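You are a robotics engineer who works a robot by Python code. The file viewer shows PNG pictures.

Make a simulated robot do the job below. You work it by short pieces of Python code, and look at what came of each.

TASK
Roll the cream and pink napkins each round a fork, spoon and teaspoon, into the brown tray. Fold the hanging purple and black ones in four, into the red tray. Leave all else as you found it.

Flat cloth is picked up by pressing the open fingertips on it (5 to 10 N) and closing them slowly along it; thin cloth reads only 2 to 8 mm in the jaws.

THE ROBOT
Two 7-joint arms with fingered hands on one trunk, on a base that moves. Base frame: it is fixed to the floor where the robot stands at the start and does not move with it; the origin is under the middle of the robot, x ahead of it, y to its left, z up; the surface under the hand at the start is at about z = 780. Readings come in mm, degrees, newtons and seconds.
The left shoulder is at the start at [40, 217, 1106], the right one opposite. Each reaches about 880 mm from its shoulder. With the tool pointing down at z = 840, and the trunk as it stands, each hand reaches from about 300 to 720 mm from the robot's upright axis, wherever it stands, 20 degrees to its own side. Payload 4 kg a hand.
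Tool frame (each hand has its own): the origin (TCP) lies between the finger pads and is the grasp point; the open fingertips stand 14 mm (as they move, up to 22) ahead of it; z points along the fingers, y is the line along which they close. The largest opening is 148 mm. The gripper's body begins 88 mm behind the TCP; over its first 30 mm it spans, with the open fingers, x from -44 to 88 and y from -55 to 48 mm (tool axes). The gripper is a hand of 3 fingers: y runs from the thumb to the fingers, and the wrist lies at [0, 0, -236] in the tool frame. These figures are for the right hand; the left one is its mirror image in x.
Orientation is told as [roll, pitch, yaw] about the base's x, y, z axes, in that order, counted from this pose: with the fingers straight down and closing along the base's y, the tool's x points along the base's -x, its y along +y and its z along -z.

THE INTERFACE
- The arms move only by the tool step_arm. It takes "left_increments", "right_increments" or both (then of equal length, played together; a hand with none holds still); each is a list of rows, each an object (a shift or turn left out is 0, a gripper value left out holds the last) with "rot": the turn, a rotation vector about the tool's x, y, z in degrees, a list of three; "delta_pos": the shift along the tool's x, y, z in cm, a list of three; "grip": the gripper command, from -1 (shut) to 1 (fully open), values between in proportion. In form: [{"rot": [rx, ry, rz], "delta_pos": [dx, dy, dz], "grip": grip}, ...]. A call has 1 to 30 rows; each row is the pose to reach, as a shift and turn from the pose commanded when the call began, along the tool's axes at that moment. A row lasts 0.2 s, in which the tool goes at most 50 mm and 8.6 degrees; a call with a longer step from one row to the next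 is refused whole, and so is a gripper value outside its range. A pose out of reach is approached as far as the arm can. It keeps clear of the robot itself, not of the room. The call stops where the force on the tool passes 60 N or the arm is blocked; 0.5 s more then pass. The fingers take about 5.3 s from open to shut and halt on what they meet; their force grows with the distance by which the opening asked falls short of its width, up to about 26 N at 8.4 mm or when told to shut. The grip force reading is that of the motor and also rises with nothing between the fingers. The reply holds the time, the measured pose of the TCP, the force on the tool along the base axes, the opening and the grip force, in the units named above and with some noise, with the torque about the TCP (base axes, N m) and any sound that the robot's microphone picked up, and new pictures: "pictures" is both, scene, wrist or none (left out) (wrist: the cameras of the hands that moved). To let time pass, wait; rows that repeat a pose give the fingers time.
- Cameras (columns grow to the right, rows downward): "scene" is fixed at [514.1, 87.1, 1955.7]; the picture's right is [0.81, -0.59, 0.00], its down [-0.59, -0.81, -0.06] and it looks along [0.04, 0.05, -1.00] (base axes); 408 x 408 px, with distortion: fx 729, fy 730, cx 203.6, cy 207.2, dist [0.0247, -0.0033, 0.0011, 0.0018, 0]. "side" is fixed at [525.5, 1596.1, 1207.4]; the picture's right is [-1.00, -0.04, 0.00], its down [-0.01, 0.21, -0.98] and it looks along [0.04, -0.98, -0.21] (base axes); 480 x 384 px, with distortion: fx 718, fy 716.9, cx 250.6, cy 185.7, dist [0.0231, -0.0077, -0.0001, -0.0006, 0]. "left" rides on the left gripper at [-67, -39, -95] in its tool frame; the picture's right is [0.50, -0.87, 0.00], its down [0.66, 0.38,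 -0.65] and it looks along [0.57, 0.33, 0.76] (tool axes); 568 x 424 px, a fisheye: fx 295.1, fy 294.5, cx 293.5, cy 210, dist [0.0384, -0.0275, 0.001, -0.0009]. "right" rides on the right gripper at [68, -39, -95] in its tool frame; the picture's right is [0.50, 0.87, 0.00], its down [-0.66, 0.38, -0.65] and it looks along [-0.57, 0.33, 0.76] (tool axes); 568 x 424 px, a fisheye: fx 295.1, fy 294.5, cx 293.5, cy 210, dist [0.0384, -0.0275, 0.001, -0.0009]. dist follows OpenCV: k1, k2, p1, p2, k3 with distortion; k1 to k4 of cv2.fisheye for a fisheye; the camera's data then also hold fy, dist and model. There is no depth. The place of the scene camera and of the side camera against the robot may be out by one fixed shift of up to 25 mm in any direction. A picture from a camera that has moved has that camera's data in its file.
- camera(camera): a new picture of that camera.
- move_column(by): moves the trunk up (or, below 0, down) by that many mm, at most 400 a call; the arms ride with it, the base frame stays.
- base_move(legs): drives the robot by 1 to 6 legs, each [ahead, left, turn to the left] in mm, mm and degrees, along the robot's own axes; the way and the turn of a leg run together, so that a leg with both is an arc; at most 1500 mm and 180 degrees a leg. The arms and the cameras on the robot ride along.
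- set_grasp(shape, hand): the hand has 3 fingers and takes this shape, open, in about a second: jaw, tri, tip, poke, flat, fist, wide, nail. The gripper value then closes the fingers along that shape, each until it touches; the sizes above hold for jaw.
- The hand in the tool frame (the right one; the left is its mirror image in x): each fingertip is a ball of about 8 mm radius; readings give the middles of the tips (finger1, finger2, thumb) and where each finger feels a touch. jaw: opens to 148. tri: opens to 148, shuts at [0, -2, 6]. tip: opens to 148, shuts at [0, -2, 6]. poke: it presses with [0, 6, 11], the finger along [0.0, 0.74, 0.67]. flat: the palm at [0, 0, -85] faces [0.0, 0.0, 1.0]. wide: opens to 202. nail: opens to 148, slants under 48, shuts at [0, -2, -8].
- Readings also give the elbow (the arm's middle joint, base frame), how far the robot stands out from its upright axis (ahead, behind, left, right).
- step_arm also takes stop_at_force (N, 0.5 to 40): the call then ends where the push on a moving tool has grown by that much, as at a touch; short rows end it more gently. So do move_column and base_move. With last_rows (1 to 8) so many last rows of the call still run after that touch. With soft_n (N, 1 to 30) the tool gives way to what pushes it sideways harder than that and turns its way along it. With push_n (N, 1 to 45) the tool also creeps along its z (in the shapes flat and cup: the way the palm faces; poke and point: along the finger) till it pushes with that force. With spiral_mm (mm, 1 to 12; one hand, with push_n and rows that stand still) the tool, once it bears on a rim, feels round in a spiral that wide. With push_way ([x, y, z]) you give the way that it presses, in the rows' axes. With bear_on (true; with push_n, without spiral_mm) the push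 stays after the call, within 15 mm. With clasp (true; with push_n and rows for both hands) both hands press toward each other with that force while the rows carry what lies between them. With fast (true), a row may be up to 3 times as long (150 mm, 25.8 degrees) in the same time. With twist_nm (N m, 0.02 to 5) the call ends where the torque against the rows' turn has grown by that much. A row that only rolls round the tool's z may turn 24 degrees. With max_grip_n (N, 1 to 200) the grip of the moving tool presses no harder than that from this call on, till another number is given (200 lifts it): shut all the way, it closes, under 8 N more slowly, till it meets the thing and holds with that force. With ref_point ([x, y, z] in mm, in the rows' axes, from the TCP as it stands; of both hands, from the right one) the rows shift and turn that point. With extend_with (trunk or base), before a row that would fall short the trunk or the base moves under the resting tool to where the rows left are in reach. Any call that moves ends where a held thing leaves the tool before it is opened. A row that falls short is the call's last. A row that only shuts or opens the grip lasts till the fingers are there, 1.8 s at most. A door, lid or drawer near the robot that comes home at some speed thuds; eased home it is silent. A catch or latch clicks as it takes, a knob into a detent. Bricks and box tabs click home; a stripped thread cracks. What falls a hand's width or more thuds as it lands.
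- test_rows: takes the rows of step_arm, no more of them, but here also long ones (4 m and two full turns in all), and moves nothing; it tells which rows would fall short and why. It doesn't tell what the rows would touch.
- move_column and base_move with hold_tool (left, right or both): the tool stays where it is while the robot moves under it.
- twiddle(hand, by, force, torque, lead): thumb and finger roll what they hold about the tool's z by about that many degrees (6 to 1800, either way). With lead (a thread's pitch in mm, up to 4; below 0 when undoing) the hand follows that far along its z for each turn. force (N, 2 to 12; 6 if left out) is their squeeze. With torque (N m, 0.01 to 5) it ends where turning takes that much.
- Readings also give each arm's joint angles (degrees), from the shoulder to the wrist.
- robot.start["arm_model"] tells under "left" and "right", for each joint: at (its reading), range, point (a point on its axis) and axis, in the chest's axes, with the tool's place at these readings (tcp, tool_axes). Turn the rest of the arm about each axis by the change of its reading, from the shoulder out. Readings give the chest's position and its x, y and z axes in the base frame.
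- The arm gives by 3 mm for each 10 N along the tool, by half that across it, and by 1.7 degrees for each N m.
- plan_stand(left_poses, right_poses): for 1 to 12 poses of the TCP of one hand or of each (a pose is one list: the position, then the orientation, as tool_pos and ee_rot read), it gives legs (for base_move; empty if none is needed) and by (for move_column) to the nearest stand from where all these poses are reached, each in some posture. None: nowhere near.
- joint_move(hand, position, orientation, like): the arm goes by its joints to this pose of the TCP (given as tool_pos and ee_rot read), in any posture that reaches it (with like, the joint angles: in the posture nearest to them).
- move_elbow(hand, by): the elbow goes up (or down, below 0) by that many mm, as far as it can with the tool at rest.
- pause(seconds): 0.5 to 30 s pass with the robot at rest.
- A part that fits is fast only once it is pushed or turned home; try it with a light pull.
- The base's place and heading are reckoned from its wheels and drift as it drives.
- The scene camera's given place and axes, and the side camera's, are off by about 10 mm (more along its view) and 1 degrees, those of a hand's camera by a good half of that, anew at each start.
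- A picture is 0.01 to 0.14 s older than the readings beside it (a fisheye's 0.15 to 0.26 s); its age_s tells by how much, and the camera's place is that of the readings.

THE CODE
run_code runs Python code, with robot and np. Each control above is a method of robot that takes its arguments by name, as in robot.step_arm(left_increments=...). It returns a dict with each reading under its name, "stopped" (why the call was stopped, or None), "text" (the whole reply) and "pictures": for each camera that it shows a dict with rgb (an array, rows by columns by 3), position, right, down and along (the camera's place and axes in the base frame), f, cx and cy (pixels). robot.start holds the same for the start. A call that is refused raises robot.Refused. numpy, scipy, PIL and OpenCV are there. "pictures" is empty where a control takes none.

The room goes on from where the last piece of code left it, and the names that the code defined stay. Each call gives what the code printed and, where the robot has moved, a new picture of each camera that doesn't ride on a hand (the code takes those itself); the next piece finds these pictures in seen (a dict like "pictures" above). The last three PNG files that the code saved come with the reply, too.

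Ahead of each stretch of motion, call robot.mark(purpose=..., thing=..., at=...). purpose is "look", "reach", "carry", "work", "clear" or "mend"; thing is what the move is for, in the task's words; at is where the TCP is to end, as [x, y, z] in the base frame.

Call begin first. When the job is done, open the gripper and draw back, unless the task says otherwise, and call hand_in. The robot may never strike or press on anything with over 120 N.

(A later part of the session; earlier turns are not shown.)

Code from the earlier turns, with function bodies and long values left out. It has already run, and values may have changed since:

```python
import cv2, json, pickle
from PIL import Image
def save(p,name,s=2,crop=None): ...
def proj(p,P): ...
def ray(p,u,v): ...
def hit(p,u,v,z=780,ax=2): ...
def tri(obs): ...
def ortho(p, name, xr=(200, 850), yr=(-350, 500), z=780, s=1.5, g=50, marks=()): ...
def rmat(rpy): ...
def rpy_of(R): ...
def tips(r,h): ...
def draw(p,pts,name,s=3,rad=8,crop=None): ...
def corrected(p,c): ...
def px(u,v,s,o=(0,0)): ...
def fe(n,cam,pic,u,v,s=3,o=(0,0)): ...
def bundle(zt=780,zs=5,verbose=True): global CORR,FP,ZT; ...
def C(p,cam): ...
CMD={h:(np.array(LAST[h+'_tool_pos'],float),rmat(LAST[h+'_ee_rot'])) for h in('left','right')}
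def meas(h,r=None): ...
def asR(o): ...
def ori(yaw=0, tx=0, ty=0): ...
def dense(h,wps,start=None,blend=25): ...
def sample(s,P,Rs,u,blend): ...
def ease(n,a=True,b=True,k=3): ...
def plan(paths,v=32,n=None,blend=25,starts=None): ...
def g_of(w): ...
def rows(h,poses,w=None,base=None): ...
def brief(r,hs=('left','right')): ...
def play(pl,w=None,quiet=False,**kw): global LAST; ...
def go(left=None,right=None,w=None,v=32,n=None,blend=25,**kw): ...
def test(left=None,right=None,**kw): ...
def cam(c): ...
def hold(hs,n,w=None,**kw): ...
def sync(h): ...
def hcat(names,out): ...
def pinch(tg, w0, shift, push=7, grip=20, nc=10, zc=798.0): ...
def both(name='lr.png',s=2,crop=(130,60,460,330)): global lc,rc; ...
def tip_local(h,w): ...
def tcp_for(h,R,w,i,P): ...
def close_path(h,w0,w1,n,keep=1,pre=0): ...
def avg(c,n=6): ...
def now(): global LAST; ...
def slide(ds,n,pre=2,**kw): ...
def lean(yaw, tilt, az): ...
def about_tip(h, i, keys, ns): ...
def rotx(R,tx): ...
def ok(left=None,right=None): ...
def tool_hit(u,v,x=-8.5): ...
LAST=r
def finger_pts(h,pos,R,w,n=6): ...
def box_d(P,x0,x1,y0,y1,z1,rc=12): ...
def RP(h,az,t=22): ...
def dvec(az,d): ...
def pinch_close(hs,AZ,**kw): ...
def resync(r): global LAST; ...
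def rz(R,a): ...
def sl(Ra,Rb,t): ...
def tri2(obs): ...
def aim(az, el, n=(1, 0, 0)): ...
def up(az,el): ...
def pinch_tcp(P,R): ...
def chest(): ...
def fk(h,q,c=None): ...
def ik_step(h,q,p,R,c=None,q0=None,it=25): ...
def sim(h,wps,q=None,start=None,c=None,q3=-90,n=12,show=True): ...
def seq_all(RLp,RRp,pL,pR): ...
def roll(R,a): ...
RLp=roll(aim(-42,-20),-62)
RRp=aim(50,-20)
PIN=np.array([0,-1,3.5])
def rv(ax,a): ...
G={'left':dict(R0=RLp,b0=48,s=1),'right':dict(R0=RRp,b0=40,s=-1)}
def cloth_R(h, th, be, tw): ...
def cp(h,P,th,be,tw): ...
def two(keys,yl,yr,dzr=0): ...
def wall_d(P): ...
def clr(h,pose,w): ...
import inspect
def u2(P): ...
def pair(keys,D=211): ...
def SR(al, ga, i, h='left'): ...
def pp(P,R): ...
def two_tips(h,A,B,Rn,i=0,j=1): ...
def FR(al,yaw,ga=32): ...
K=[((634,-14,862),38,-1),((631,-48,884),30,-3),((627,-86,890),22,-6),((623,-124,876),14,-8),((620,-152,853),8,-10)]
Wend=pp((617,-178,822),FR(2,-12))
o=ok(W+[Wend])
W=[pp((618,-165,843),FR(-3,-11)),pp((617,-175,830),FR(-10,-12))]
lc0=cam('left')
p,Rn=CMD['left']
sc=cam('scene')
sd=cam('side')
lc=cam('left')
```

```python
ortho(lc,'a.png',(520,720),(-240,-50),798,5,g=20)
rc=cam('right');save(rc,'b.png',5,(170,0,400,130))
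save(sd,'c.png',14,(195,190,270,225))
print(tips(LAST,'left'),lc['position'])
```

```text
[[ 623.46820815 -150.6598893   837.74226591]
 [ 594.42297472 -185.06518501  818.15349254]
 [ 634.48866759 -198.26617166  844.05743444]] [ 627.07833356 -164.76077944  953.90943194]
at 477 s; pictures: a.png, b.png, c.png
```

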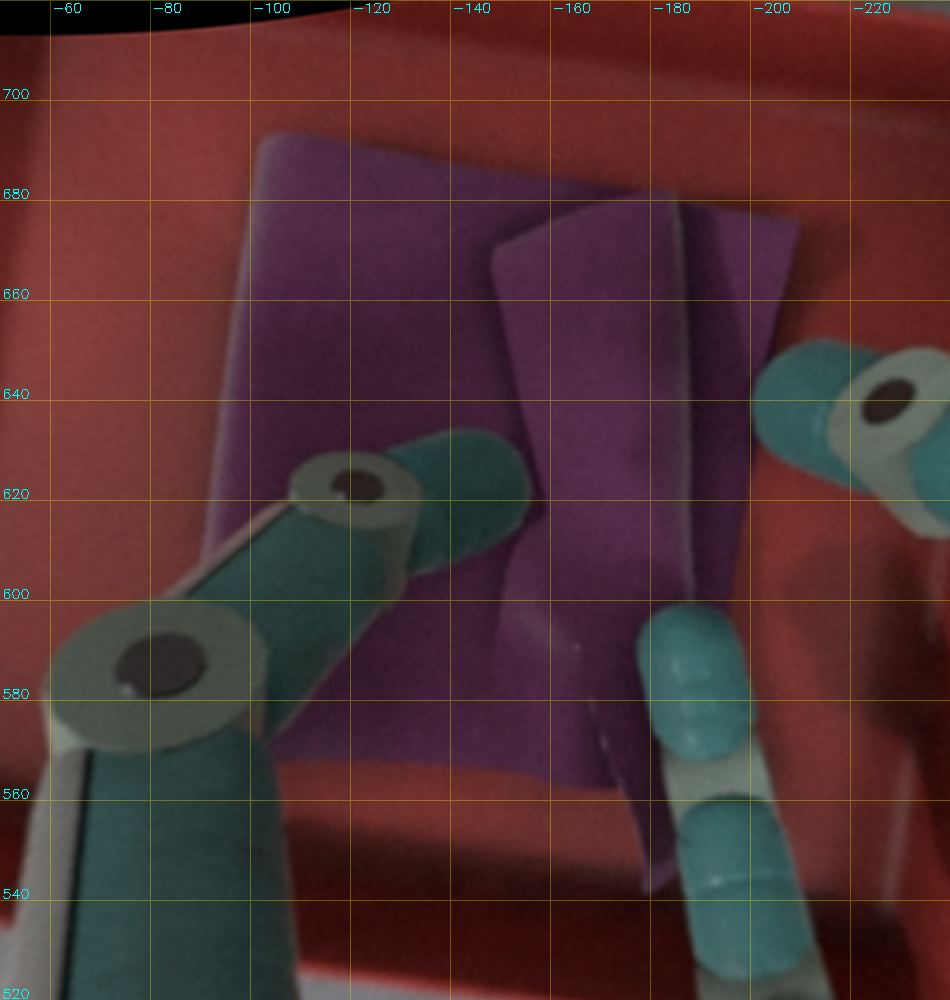

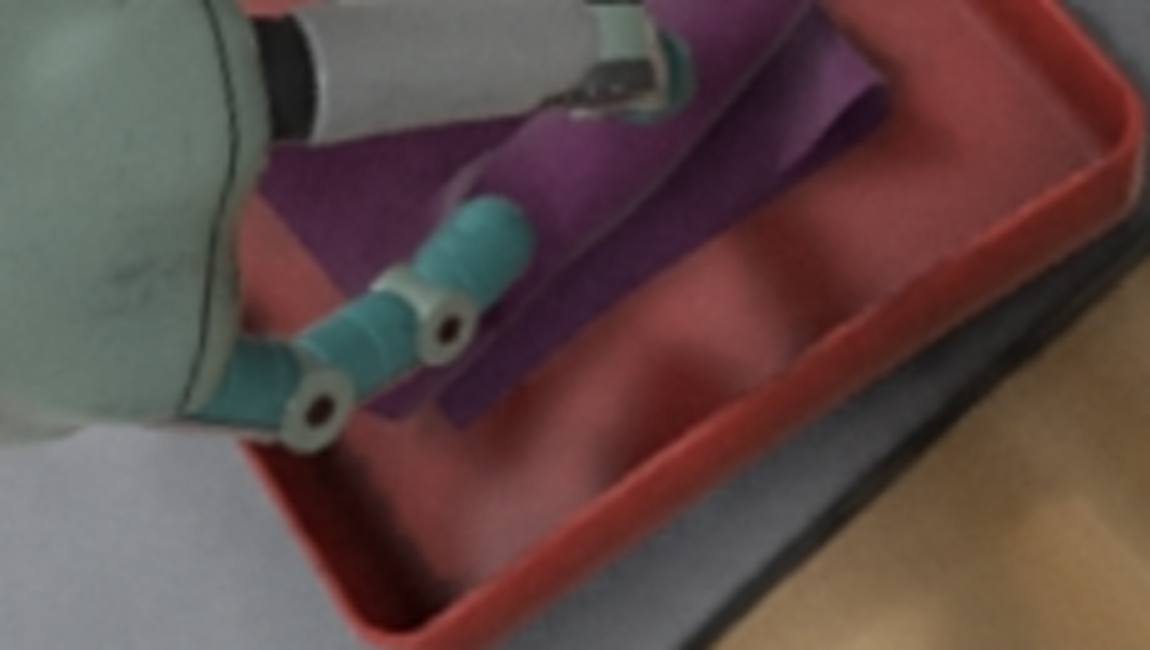

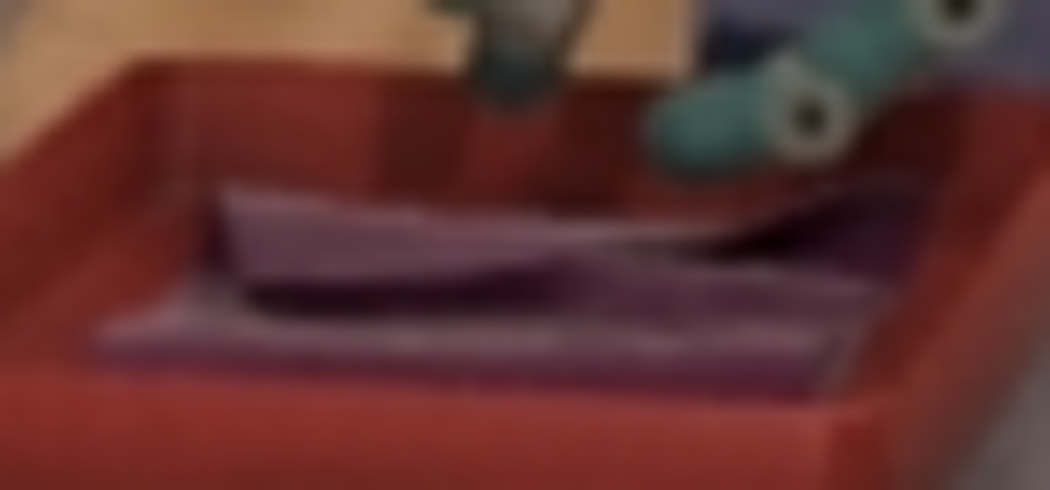

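```python
ims=[robot.camera(camera='left')['pictures']['left']['rgb'].astype(float) for _ in range(5)]
m=np.mean(ims,0)[120:340,120:380];g=m[...,0]*.5+m[...,2]*.5
g=np.clip((g-35)/(95-35),0,1)*255
Image.fromarray(cv2.resize(g.astype(np.uint8),None,fx=4,fy=4,interpolation=cv2.INTER_CUBIC)).save('a.png')
ims=[robot.camera(camera='side')['pictures']['side']['rgb'].astype(float) for _ in range(8)]
m=np.mean(ims,0)[190:225,195:270];Image.fromarray(cv2.resize(np.clip(m*1.9,0,255).astype(np.uint8),None,fx=14,fy=14,interpolation=cv2.INTER_CUBIC)).save('c.png')
for uv,y in [((250,283),-148),((420,280),-153),((560,250),-158),((420,318),-150),((230,190),-184),((560,222),-186),((900,290),-150),((910,180),-175),((450,340),-90)]:
    d=ray(sd,*px(*uv,14,(195,190)));print(uv,(sd['position']+d*(y-sd['position'][1])/d[1]).round(0))
```

```text
(250, 283) [ 672. -148.  796.]
(420, 280) [ 642. -153.  796.]
(560, 250) [ 617. -158.  801.]
(420, 318) [ 642. -150.  790.]
(230, 190) [ 679. -184.  805.]
(560, 222) [ 619. -186.  799.]
(900, 290) [ 556. -150.  796.]
(910, 180) [ 554. -175.  810.]
(450, 340) [632. -90. 800.]
at 477 s; pictures: a.png, c.png
```

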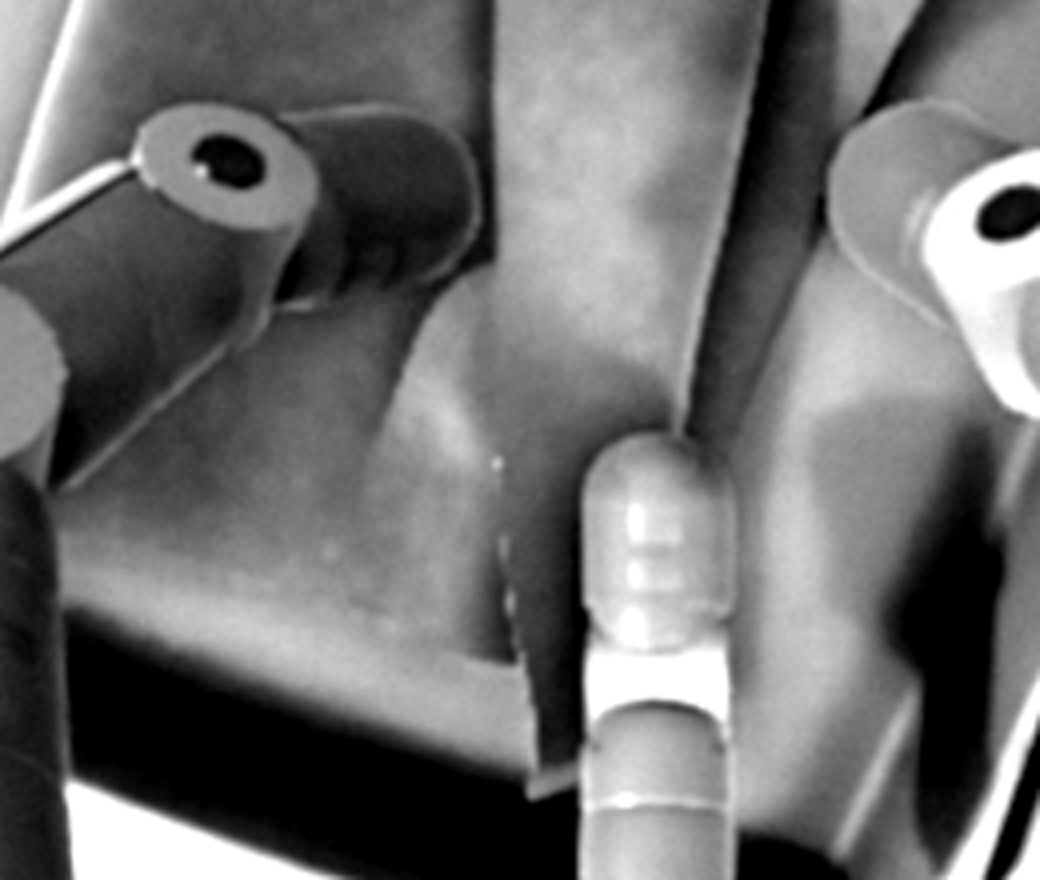

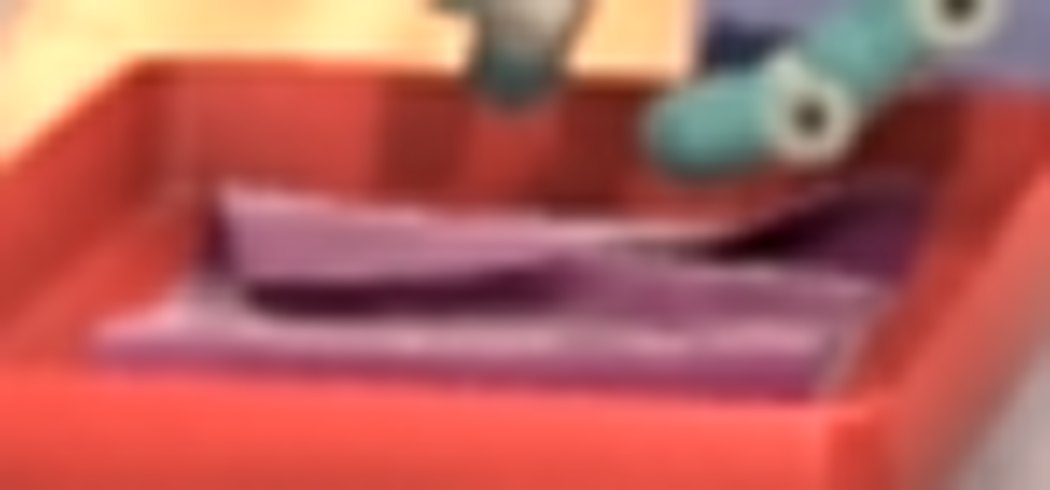

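```python
Rb=FR(28,-10,30)
P=tips(LAST,'left')[0];Rn=CMD['left'][1]
keys=[(P,Rn,42),([629,-136,822],FR(22,-10,30),20),([630,-137,800.5],Rb,12),([628,-152,800.5],Rb,12),([626,-168,803],Rb,12),([623,-186,812],FR(26,-10,30),12),([621,-194,828],FR(22,-10,30),14),([618,-185,862],FR(22,-10,30),18)]
ps,ws=about_tip('left',0,keys,[5,3,2,2,2,2,2])
print([clr('left',p,w) for p,w in zip(ps,ws)])
print((ps[7][0]+tip_local('left',12)@ps[7][1].T).round(0))
o=ok(ps);print(o)
if o[0]:
    robot.mark(purpose='mend',thing='purple napkin',at=[float(v) for v in ps[-1][0]])
    r=play({'left':ps},{'left':ws})
    sc=cam('scene'); ortho(sc,'b.png',(490,760),(-280,70),795,3,g=20)
    sd=cam('side'); save(sd,'c.png',10,(175,175,280,235))
    lc=cam('left');ortho(lc,'a.png',(520,720),(-250,-50),792,5,g=20)
```

```text
[(16.5, 811.1), (20.7, 813.3), (24.4, 814.9), (27.4, 815.8), (29.6, 813.0), (24.9, 805.8), (19.9, 798.7), (14.6, 791.5), (14.0, 791.5), (13.5, 791.5), (14.2, 792.8), (14.9, 794.0), (17.4, 798.5), (20.3, 803.0), (25.7, 811.0), (25.6, 819.0), (37.8, 836.0), (52.5, 853.0)]
[[ 630. -137.  800.]
 [ 616. -156.  805.]
 [ 637. -154.  815.]]
(True, 'every row is in reach\nleft fingertips at the last pose, as now bent (base frame): [[620.0, -174.0, 857.0], [591.0, -215.0, 862.0], [635.0, -213.0, 885.0]]')
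t 480.9 stopped: None
  left [612.3, -197.7, 872.6] [-36.1, 5.5, 54.2] F [1.0, 0.4, 1.0] w 18.5 gf 0.0
  | left joints allow a turn about the tool's z of: [220.0, -160.0]
at 481 s; pictures: scene, side, b.png, c.png, a.png
```

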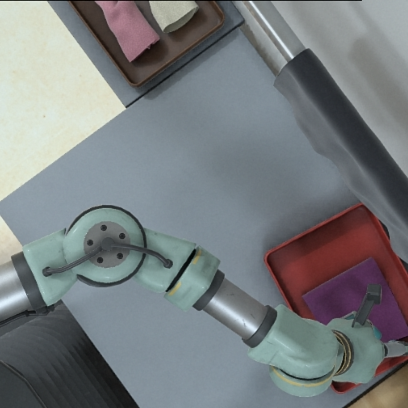

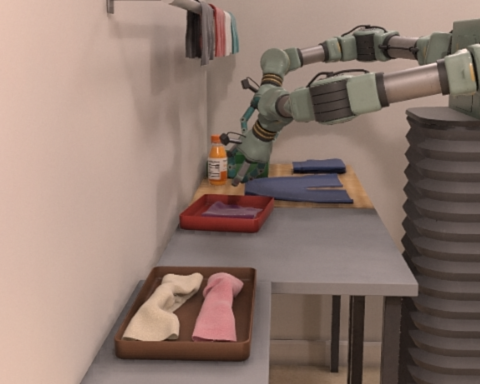

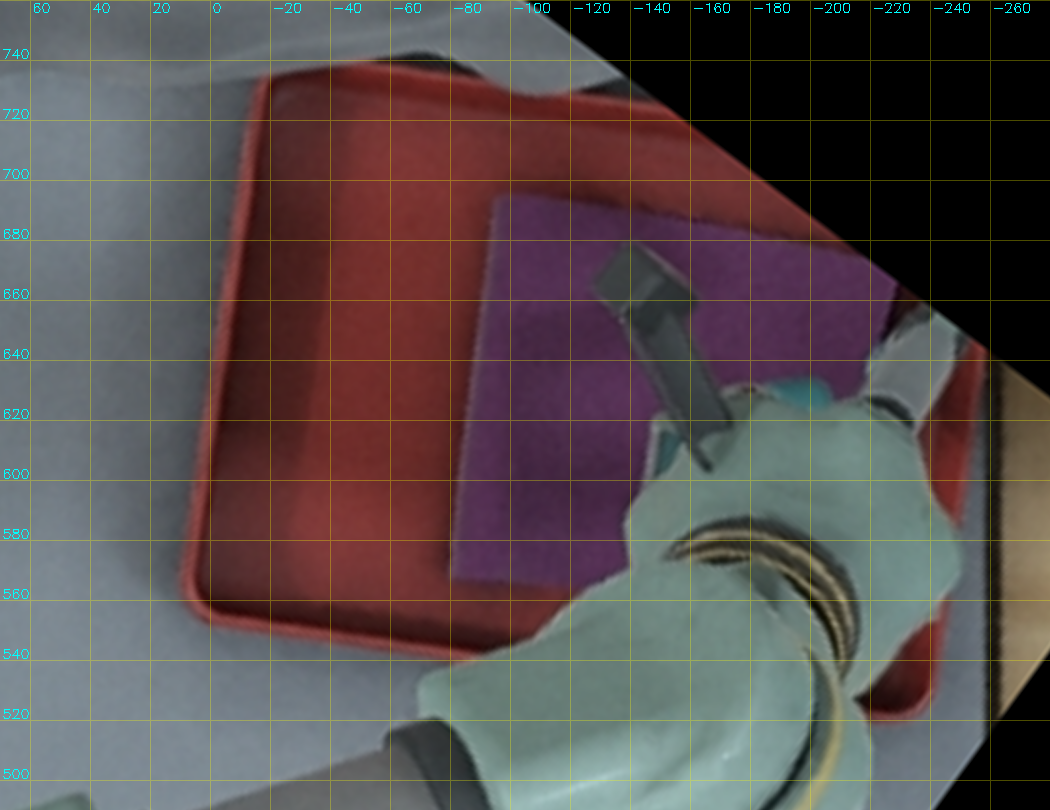

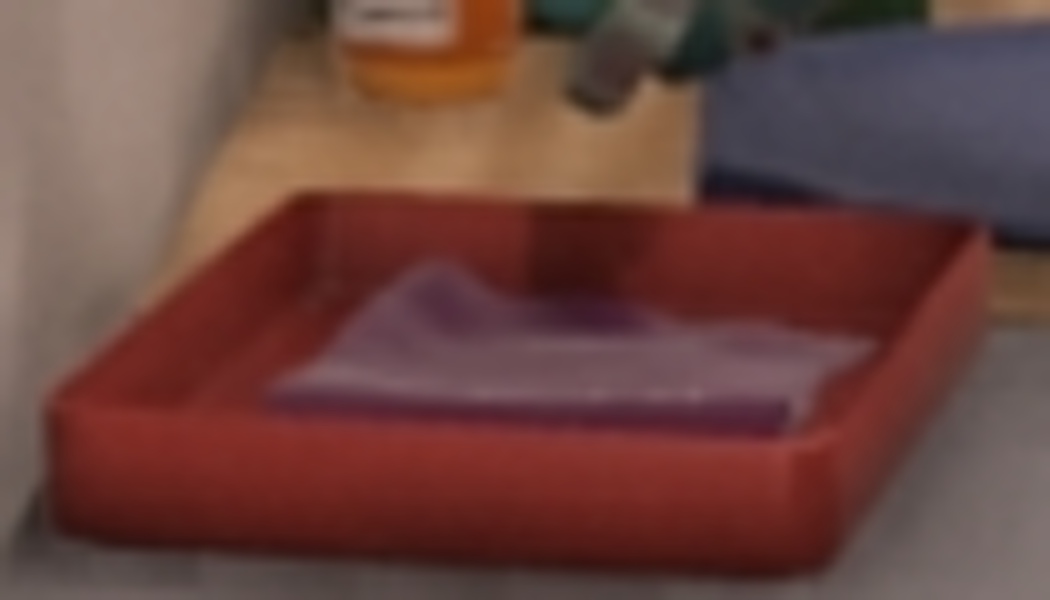

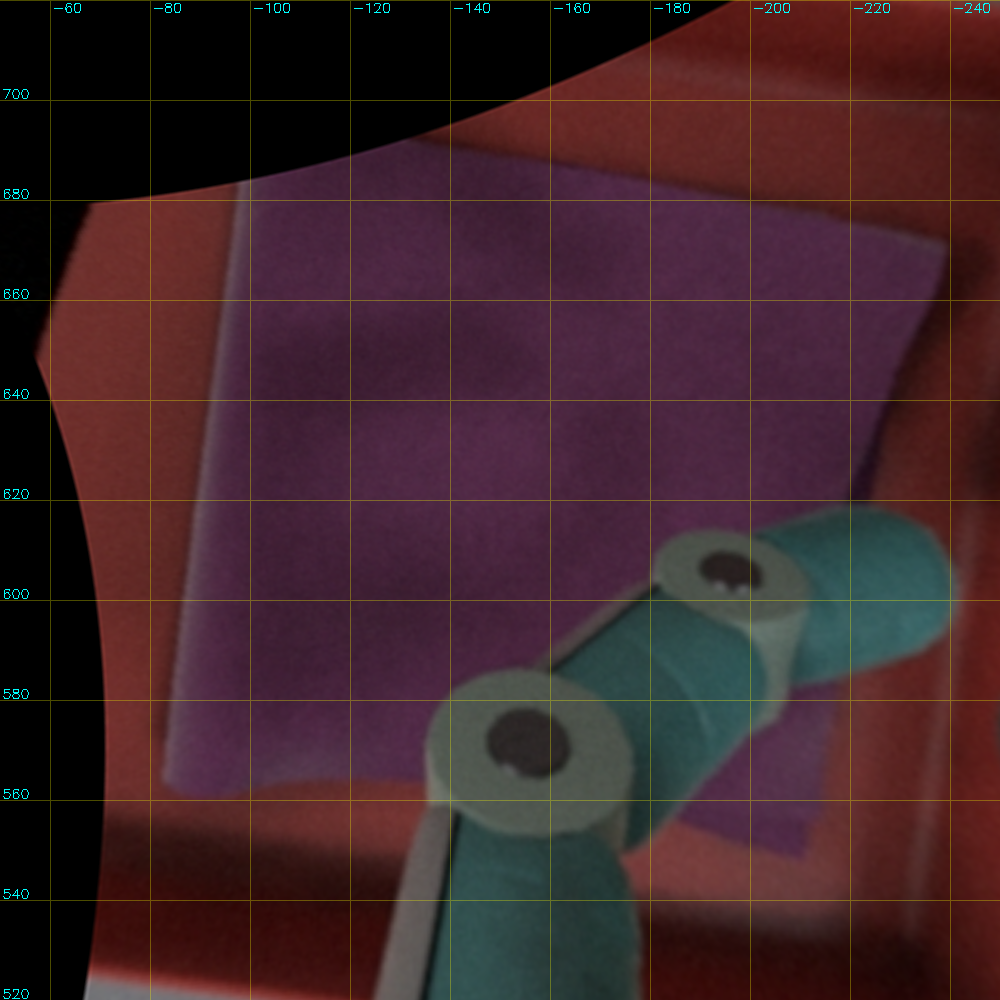

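```python
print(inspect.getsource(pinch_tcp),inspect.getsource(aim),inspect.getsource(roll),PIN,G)
sd=avg('side') if False else cam('side'); save(sd,'c.png',8,(170,0,260,80))
sc=cam('scene');ortho(sc,'b.png',(600,740),(-40,240),1165,4,g=20)
pL=pinch_tcp([661,163,1177],RLp);pR=pinch_tcp([662,-65,1183],RRp);print(pL,pR)
HL=(pL+[-45,42,0],RLp);HR=(pR+[-50,-42,0],RRp)
cl=CMD['left'][1];cr=CMD['right'][1]
Lw=[(np.array([590,-100,935.]),sl(cl,RLp,.2)),(np.array([570,80,1060.]),sl(cl,RLp,.65)),(np.array([585,185,1150.]),RLp),HL]
Rw=[(np.array([555,-325,1005.]),sl(cr,RRp,.25)),(np.array([550,-250,1090.]),sl(cr,RRp,.7)),(np.array([570,-160,1165.]),RRp),HR]
print(sim('left',Lw)[1:]);print(sim('right',Rw)[1:]);print(ok(Lw,Rw))
```

```text
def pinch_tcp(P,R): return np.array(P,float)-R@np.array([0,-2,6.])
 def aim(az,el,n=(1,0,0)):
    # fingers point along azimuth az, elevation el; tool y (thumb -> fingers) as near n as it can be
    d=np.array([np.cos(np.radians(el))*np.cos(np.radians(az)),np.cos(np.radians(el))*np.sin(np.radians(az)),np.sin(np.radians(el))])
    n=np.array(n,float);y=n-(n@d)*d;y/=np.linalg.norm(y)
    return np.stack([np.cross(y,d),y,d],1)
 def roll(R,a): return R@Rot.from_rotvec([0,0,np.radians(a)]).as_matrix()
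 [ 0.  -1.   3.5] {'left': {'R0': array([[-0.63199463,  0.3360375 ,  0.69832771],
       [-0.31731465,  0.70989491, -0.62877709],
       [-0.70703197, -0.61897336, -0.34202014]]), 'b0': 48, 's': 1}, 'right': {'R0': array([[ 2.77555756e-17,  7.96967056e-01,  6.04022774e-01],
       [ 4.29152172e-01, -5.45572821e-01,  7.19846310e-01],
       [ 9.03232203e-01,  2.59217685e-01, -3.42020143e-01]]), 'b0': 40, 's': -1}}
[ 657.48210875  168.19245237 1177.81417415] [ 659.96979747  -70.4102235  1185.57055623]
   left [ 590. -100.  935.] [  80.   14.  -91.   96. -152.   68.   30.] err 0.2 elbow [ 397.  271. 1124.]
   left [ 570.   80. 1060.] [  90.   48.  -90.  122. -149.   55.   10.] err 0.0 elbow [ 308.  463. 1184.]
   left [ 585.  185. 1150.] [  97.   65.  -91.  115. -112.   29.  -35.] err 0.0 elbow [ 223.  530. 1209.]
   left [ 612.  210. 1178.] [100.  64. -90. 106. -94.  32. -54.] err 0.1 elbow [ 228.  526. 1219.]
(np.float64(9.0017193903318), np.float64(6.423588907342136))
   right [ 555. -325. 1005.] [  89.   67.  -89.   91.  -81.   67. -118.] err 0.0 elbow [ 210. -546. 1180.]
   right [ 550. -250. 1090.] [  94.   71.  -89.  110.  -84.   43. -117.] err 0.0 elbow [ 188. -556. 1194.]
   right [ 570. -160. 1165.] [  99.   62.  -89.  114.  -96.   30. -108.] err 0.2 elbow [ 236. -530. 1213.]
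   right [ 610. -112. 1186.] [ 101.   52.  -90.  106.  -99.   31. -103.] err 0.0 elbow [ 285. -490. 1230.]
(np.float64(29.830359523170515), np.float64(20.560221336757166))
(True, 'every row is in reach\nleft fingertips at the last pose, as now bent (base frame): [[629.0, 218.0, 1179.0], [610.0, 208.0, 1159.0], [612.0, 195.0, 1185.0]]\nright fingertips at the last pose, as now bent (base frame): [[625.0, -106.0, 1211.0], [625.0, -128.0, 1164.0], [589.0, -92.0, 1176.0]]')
at 481 s; pictures: scene, side, c.png, b.png
```

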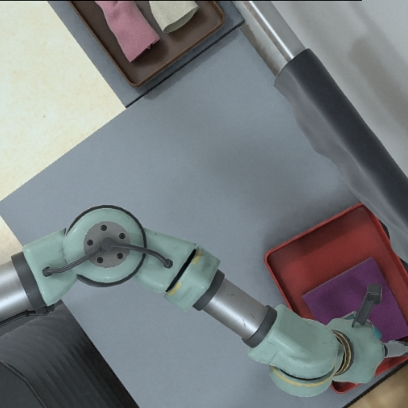

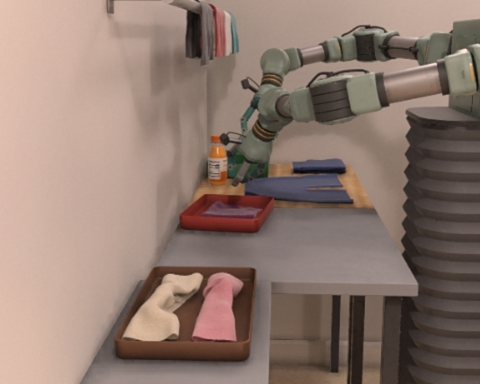

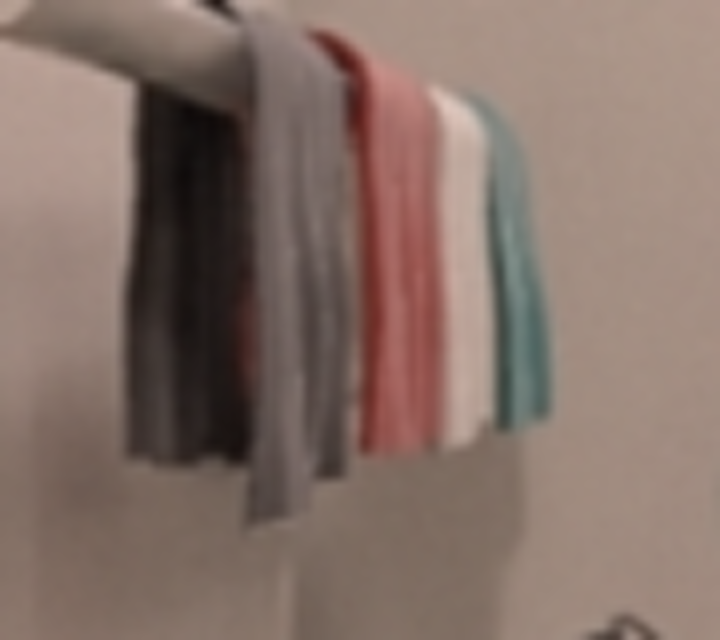

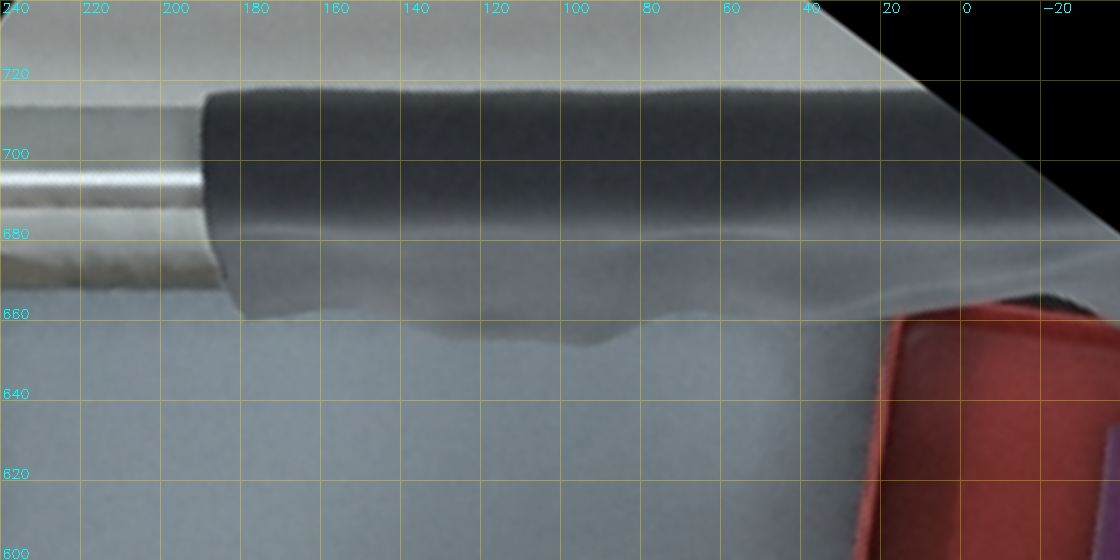

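```python
robot.mark(purpose='reach',thing='black napkin',at=[float(v) for v in HL[0]])
r=go(Lw,Rw,w={'left':44,'right':44},v=36)
lc=cam('left');rc=cam('right');sd=cam('side');sc=cam('scene')
save(lc,'a.png',2);save(rc,'b.png',2)
ortho(sc,'c.png',(490,760),(-280,70),795,3,g=20)
```

```text
t 485.9 stopped: None
  left [613.7, 211.3, 1175.4] [-60.9, -44.7, 26.6] F [2.0, 1.4, 1.6] w 43.9 gf 0.0
  right [609.3, -112.9, 1185.2] [37.3, 64.8, -89.9] F [4.5, 1.5, -2.3] w 44.2 gf 0.1
  | left joints allow a turn about the tool's z of: [120.0, -330.0]
  | right joints allow a turn about the tool's z of: [280.0, -70.0]
at 486 s; pictures: scene, side, a.png, b.png, c.png
```

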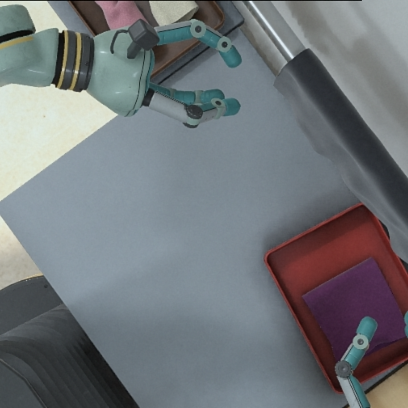

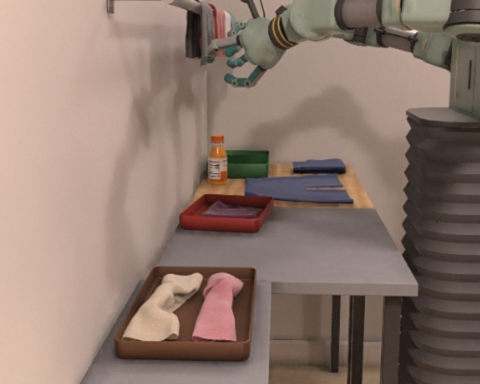

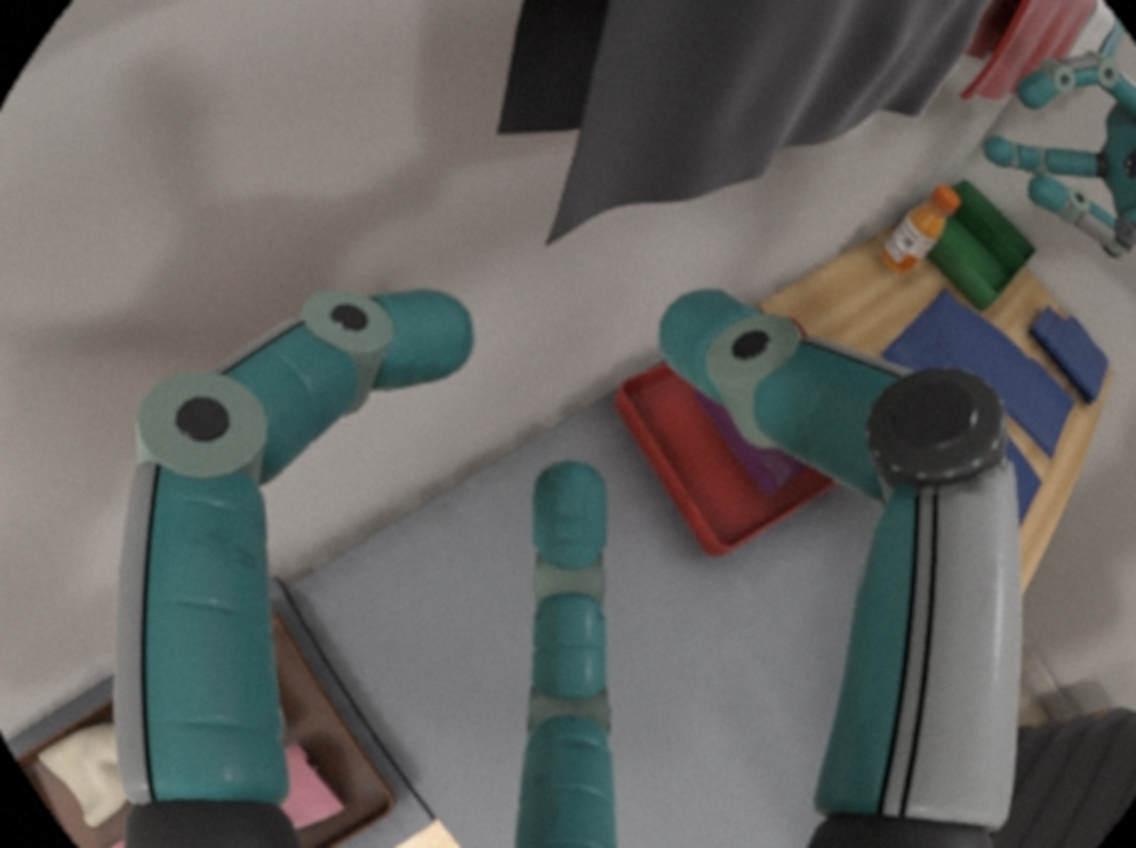

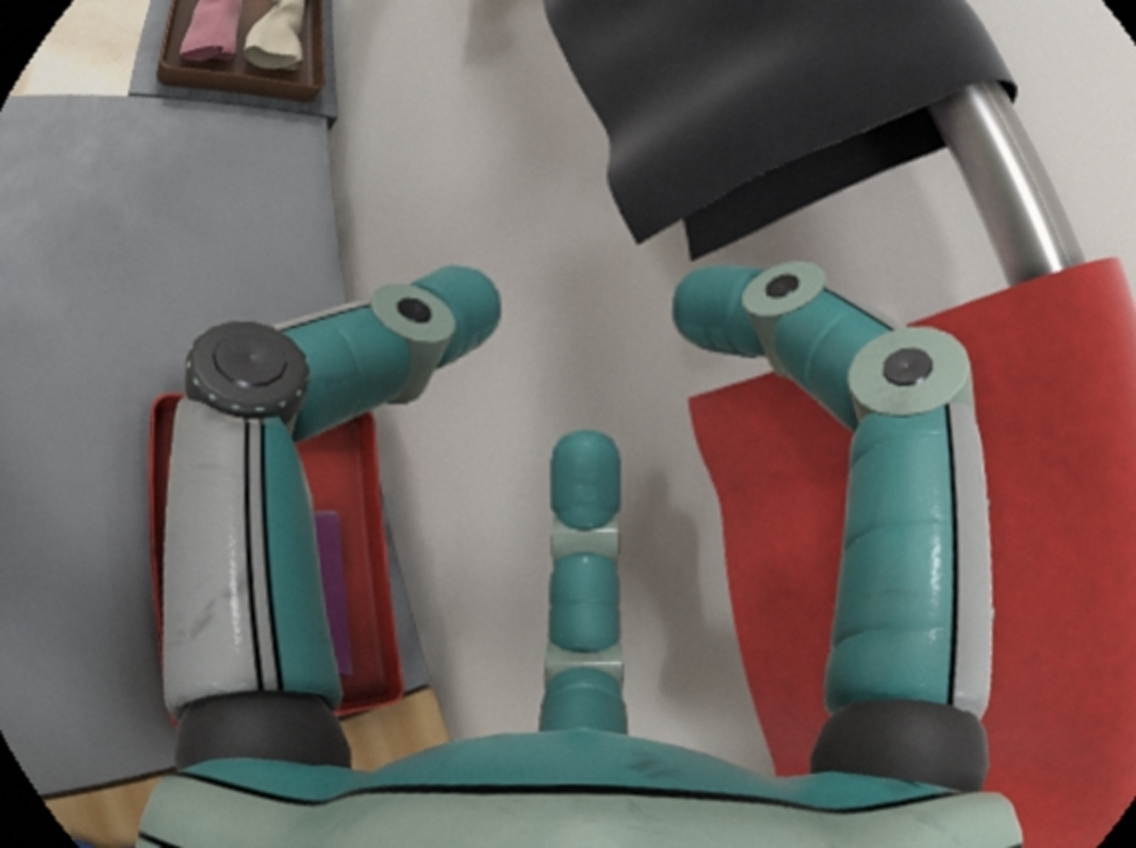

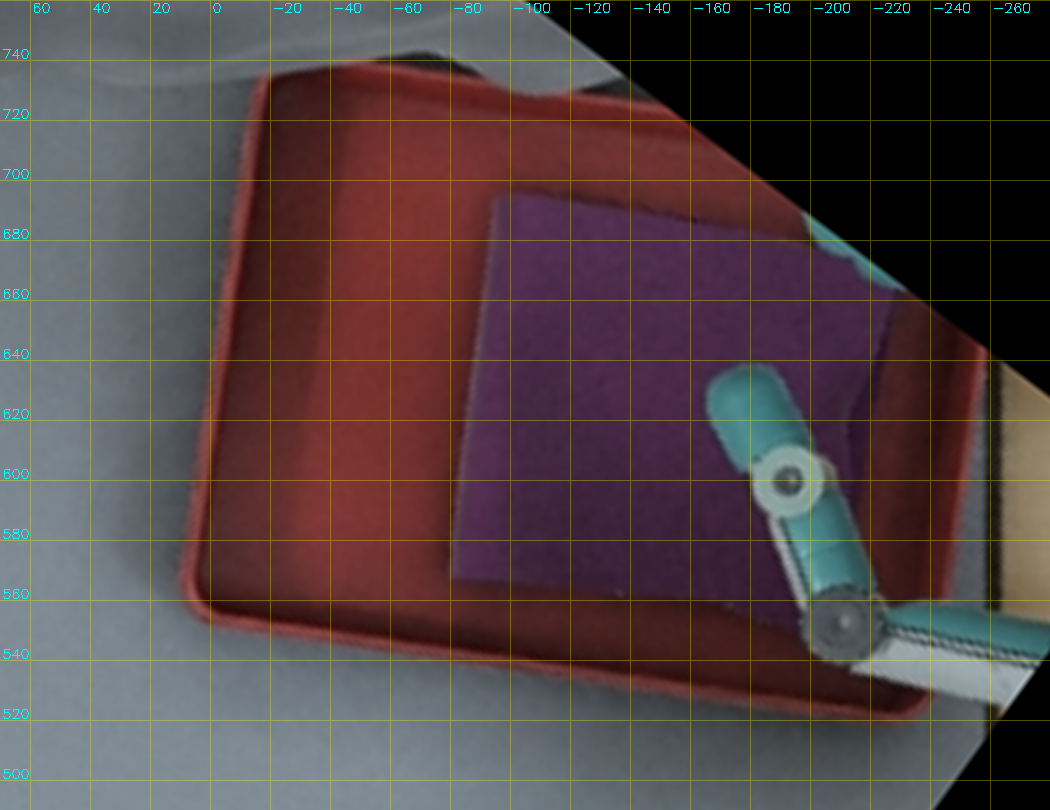

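```python
o=(170,0)
print('black R',tri2([(rc,px(638,243,2)),(lc,px(916,115,2))]),tri2([(rc,px(638,243,2)),(sd,px(345,475,8,o))]))
print('red L',tri2([(rc,px(689,398,2)),(lc,px(962,97,2))]),tri2([(rc,px(689,398,2)),(sd,px(362,453,8,o))]))
print('black L',tri2([(lc,px(546,245,2)),(sc,proj(sc,np.array([660,178.5,1165.])))]),tri2([(lc,px(546,245,2)),(sd,px(248,524,8,o))]))
print('back L',tri2([(lc,px(498,133,2)),(sd,px(126,458,8,o))]))
print('back R',tri2([(rc,px(692,260,2)),(sd,px(243,462,8,o))]))
print('dip',tri2([(rc,px(609,175,2)),(lc,px(882,110,2))]))
for h,R in(('left',RLp),('right',RRp)): print(h,(tip_local(h,44)@R.T).round(0).tolist())
```

```text
black R (array([ 664.77203667,  -63.90695699, 1168.16892816]), [2.2, 2.2]) (array([ 661.07456047,  -66.38956672, 1172.01504958]), [1.0, 1.0])
red L (array([ 659.26557815, -117.97697728, 1177.14944431]), [1.1, 1.1]) (array([ 659.8875218 , -117.71896264, 1175.90241288]), [0.4, 0.4])
black L (array([ 660.80292505,  179.03524514, 1165.23759944]), [1.0, 1.0]) (array([ 661.81692337,  179.5735919 , 1165.56831725]), [0.2, 0.2])
back L (array([ 692.1380475 ,  176.70324339, 1181.50416991]), [0.1, 0.1])
back R (array([ 689.71515218,  -68.88135939, 1174.11741947]), [0.6, 0.6])
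dip (array([ 670.91343592,  -33.60029868, 1165.61503067]), [1.5, 1.5])
left [[25.0, 15.0, 7.0], [-7.0, -1.0, -29.0], [-6.0, -25.0, 16.0]]
right [[15.0, 7.0, 25.0], [15.0, -15.0, -21.0], [-20.0, 21.0, -10.0]]
at 486 s; pictures: none, as the robot has not moved
```

```python
pL=pinch_tcp([661.5,164,1178],RLp);pR=pinch_tcp([664,-51,1182],RRp)
Lw=[(pL+d,RLp) for d in ([-22,48,0],[-8,32,0],[-6,0,0])];Rw=[(pR+d,RRp) for d in ([-20,-39,0],[-3,-31,0],[0,0,0])]
for p,R in Rw:
    F=finger_pts('right',p,R,44);m=F[:,2]>1165
    print('gap to red',np.hypot(np.minimum(F[m,0]-660,0),np.maximum(F[m,1]+118,0)).min().round(0))
o=ok(Lw,Rw);print(o[0])
robot.mark(purpose='reach',thing='black napkin',at=[float(v) for v in Lw[-1][0]])
r=go(Lw,Rw,w={'left':44,'right':44},v=14,blend=8)
both(crop=(130,20,460,330))
```

```text
gap to red 18.0
gap to red 7.0
gap to red 9.0
True
t 488.6 stopped: None
  left [653.4, 170.4, 1177.3] [-60.9, -44.6, 26.6] F [1.3, 1.5, 1.8] w 43.9 gf 0.1
  right [661.7, -56.9, 1185.0] [37.4, 64.7, -89.8] F [4.6, 1.4, -2.7] w 44.2 gf 0.0
  | left joints allow a turn about the tool's z of: [120.0, -360.0]
  | right joints allow a turn about the tool's z of: [280.0, -70.0]
at 489 s; pictures: scene, side, lr.png
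```

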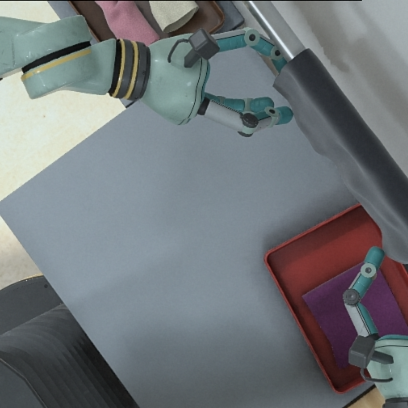

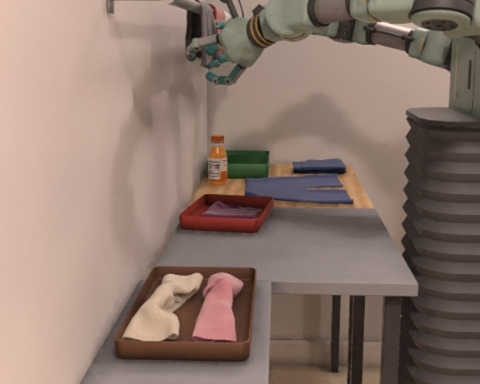

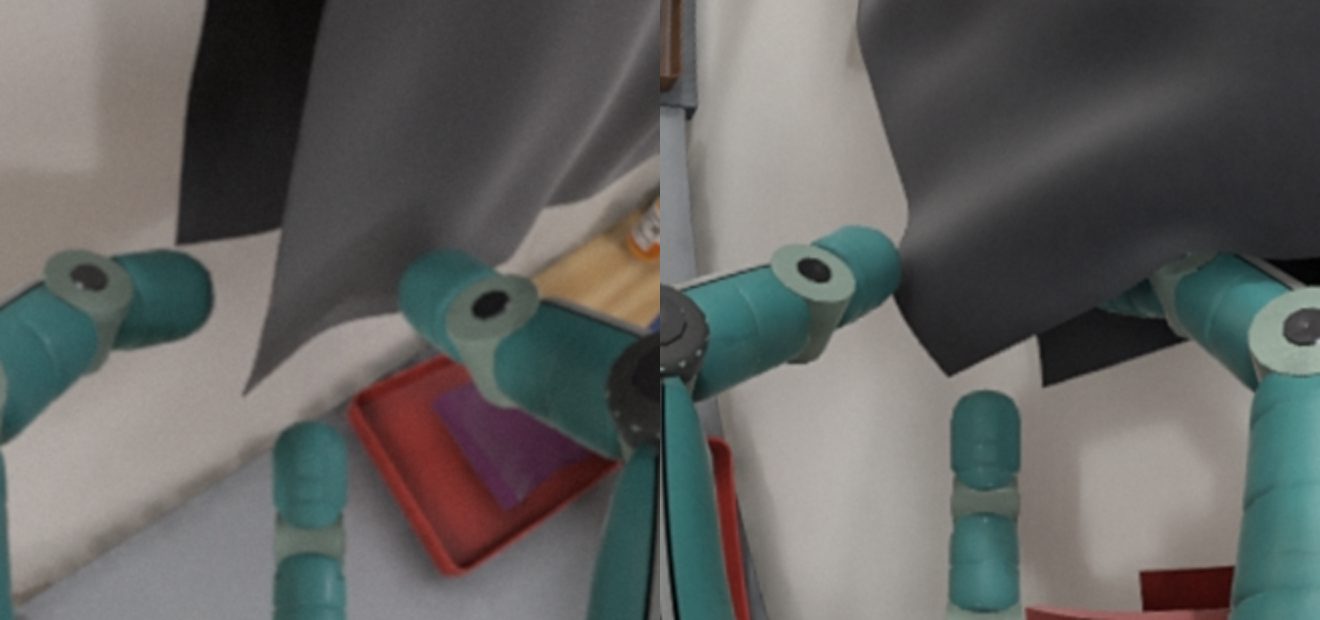

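```python
W=[36,28,20,12,4,0,0,0]
pl_,Rl=CMD['left'];pr,Rr=CMD['right']
r=play({'left':[(pl_+np.array([6,-1.5,1.5])*min(1,(i+1)/4),Rl) for i in range(8)],'right':[(pr,Rr)]*8},{'left':W,'right':W},max_grip_n=26)
both(crop=(130,20,460,330))
print(tips(LAST,'left').mean(0),tips(LAST,'right').mean(0))
```

```text
t 490.9 stopped: None
  left [659.2, 169.0, 1178.1] [-60.9, -44.6, 26.6] F [1.4, 1.4, 1.5] w 5.7 gf 26.0
  right [661.7, -57.0, 1184.8] [37.3, 64.8, -89.8] F [4.6, 1.5, -2.6] w 8.8 gf 26.0
  | left joints allow a turn about the tool's z of: [120.0, -350.0]
  | right joints allow a turn about the tool's z of: [280.0, -70.0]
[ 662.81142958  166.89257857 1177.34891475] [ 662.39350503  -54.26400238 1183.40316587]
at 492 s; pictures: scene, side, lr.png
```

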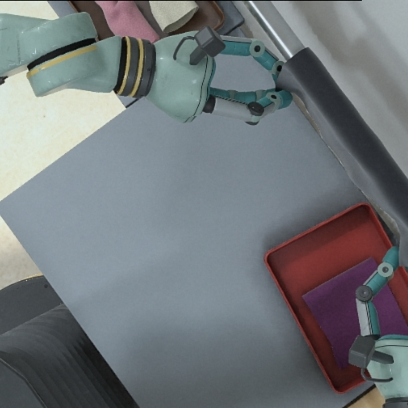

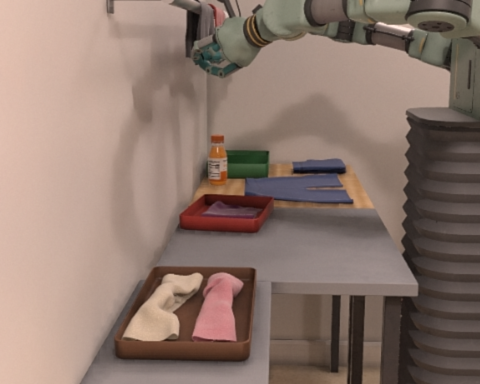

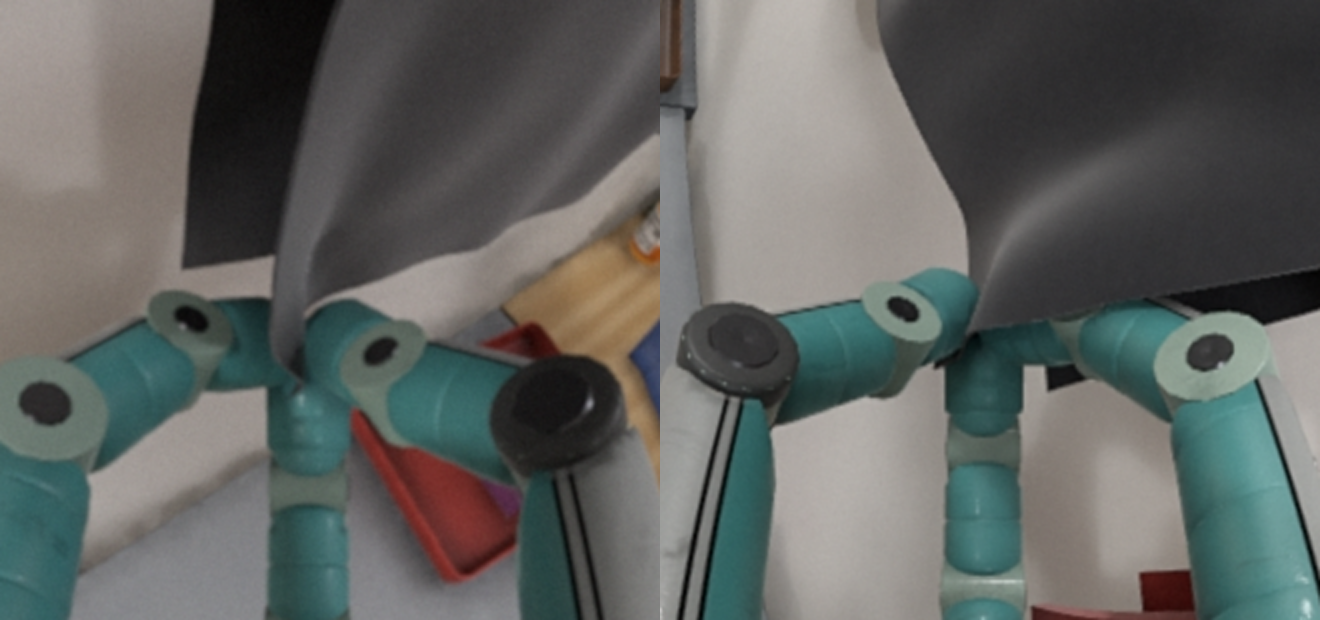

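```python
for h in('left','right'): print(CMD[h][0]+CMD[h][1]@PIN)
K=[(628,1177,22,46,8),(560,1152,50,45,22),(500,1120,72,45,33),(465,1100,90,45,38)]
L,R=two(K,165,-53,3)
o=ok(L,R);print(o[0])
if o[0]:
    robot.mark(purpose='carry',thing='black napkin',at=[float(v) for v in L[-1][0]])
    r=go(L,R,v=24)
    sd=cam('side'); save(sd,'c.png',4,(160,0,360,245))
    both()
```

```text
[ 660.09021823  164.78183764 1179.736077  ]
[ 663.28691012  -53.3451886  1183.11426804]
True
t 499.1 stopped: None
  left [463.6, 167.8, 1100.6] [-45.4, 17.7, 41.2] F [1.5, 1.1, 1.5] w 5.7 gf 25.8
  right [463.5, -56.5, 1104.6] [-42.8, 24.1, 179.1] F [4.1, 0.7, -1.6] w 8.6 gf 26.0
  | left joints allow a turn about the tool's z of: [160.0, -190.0]
  | right joints allow a turn about the tool's z of: [210.0, -140.0]
at 500 s; pictures: scene, side, c.png, lr.png
```

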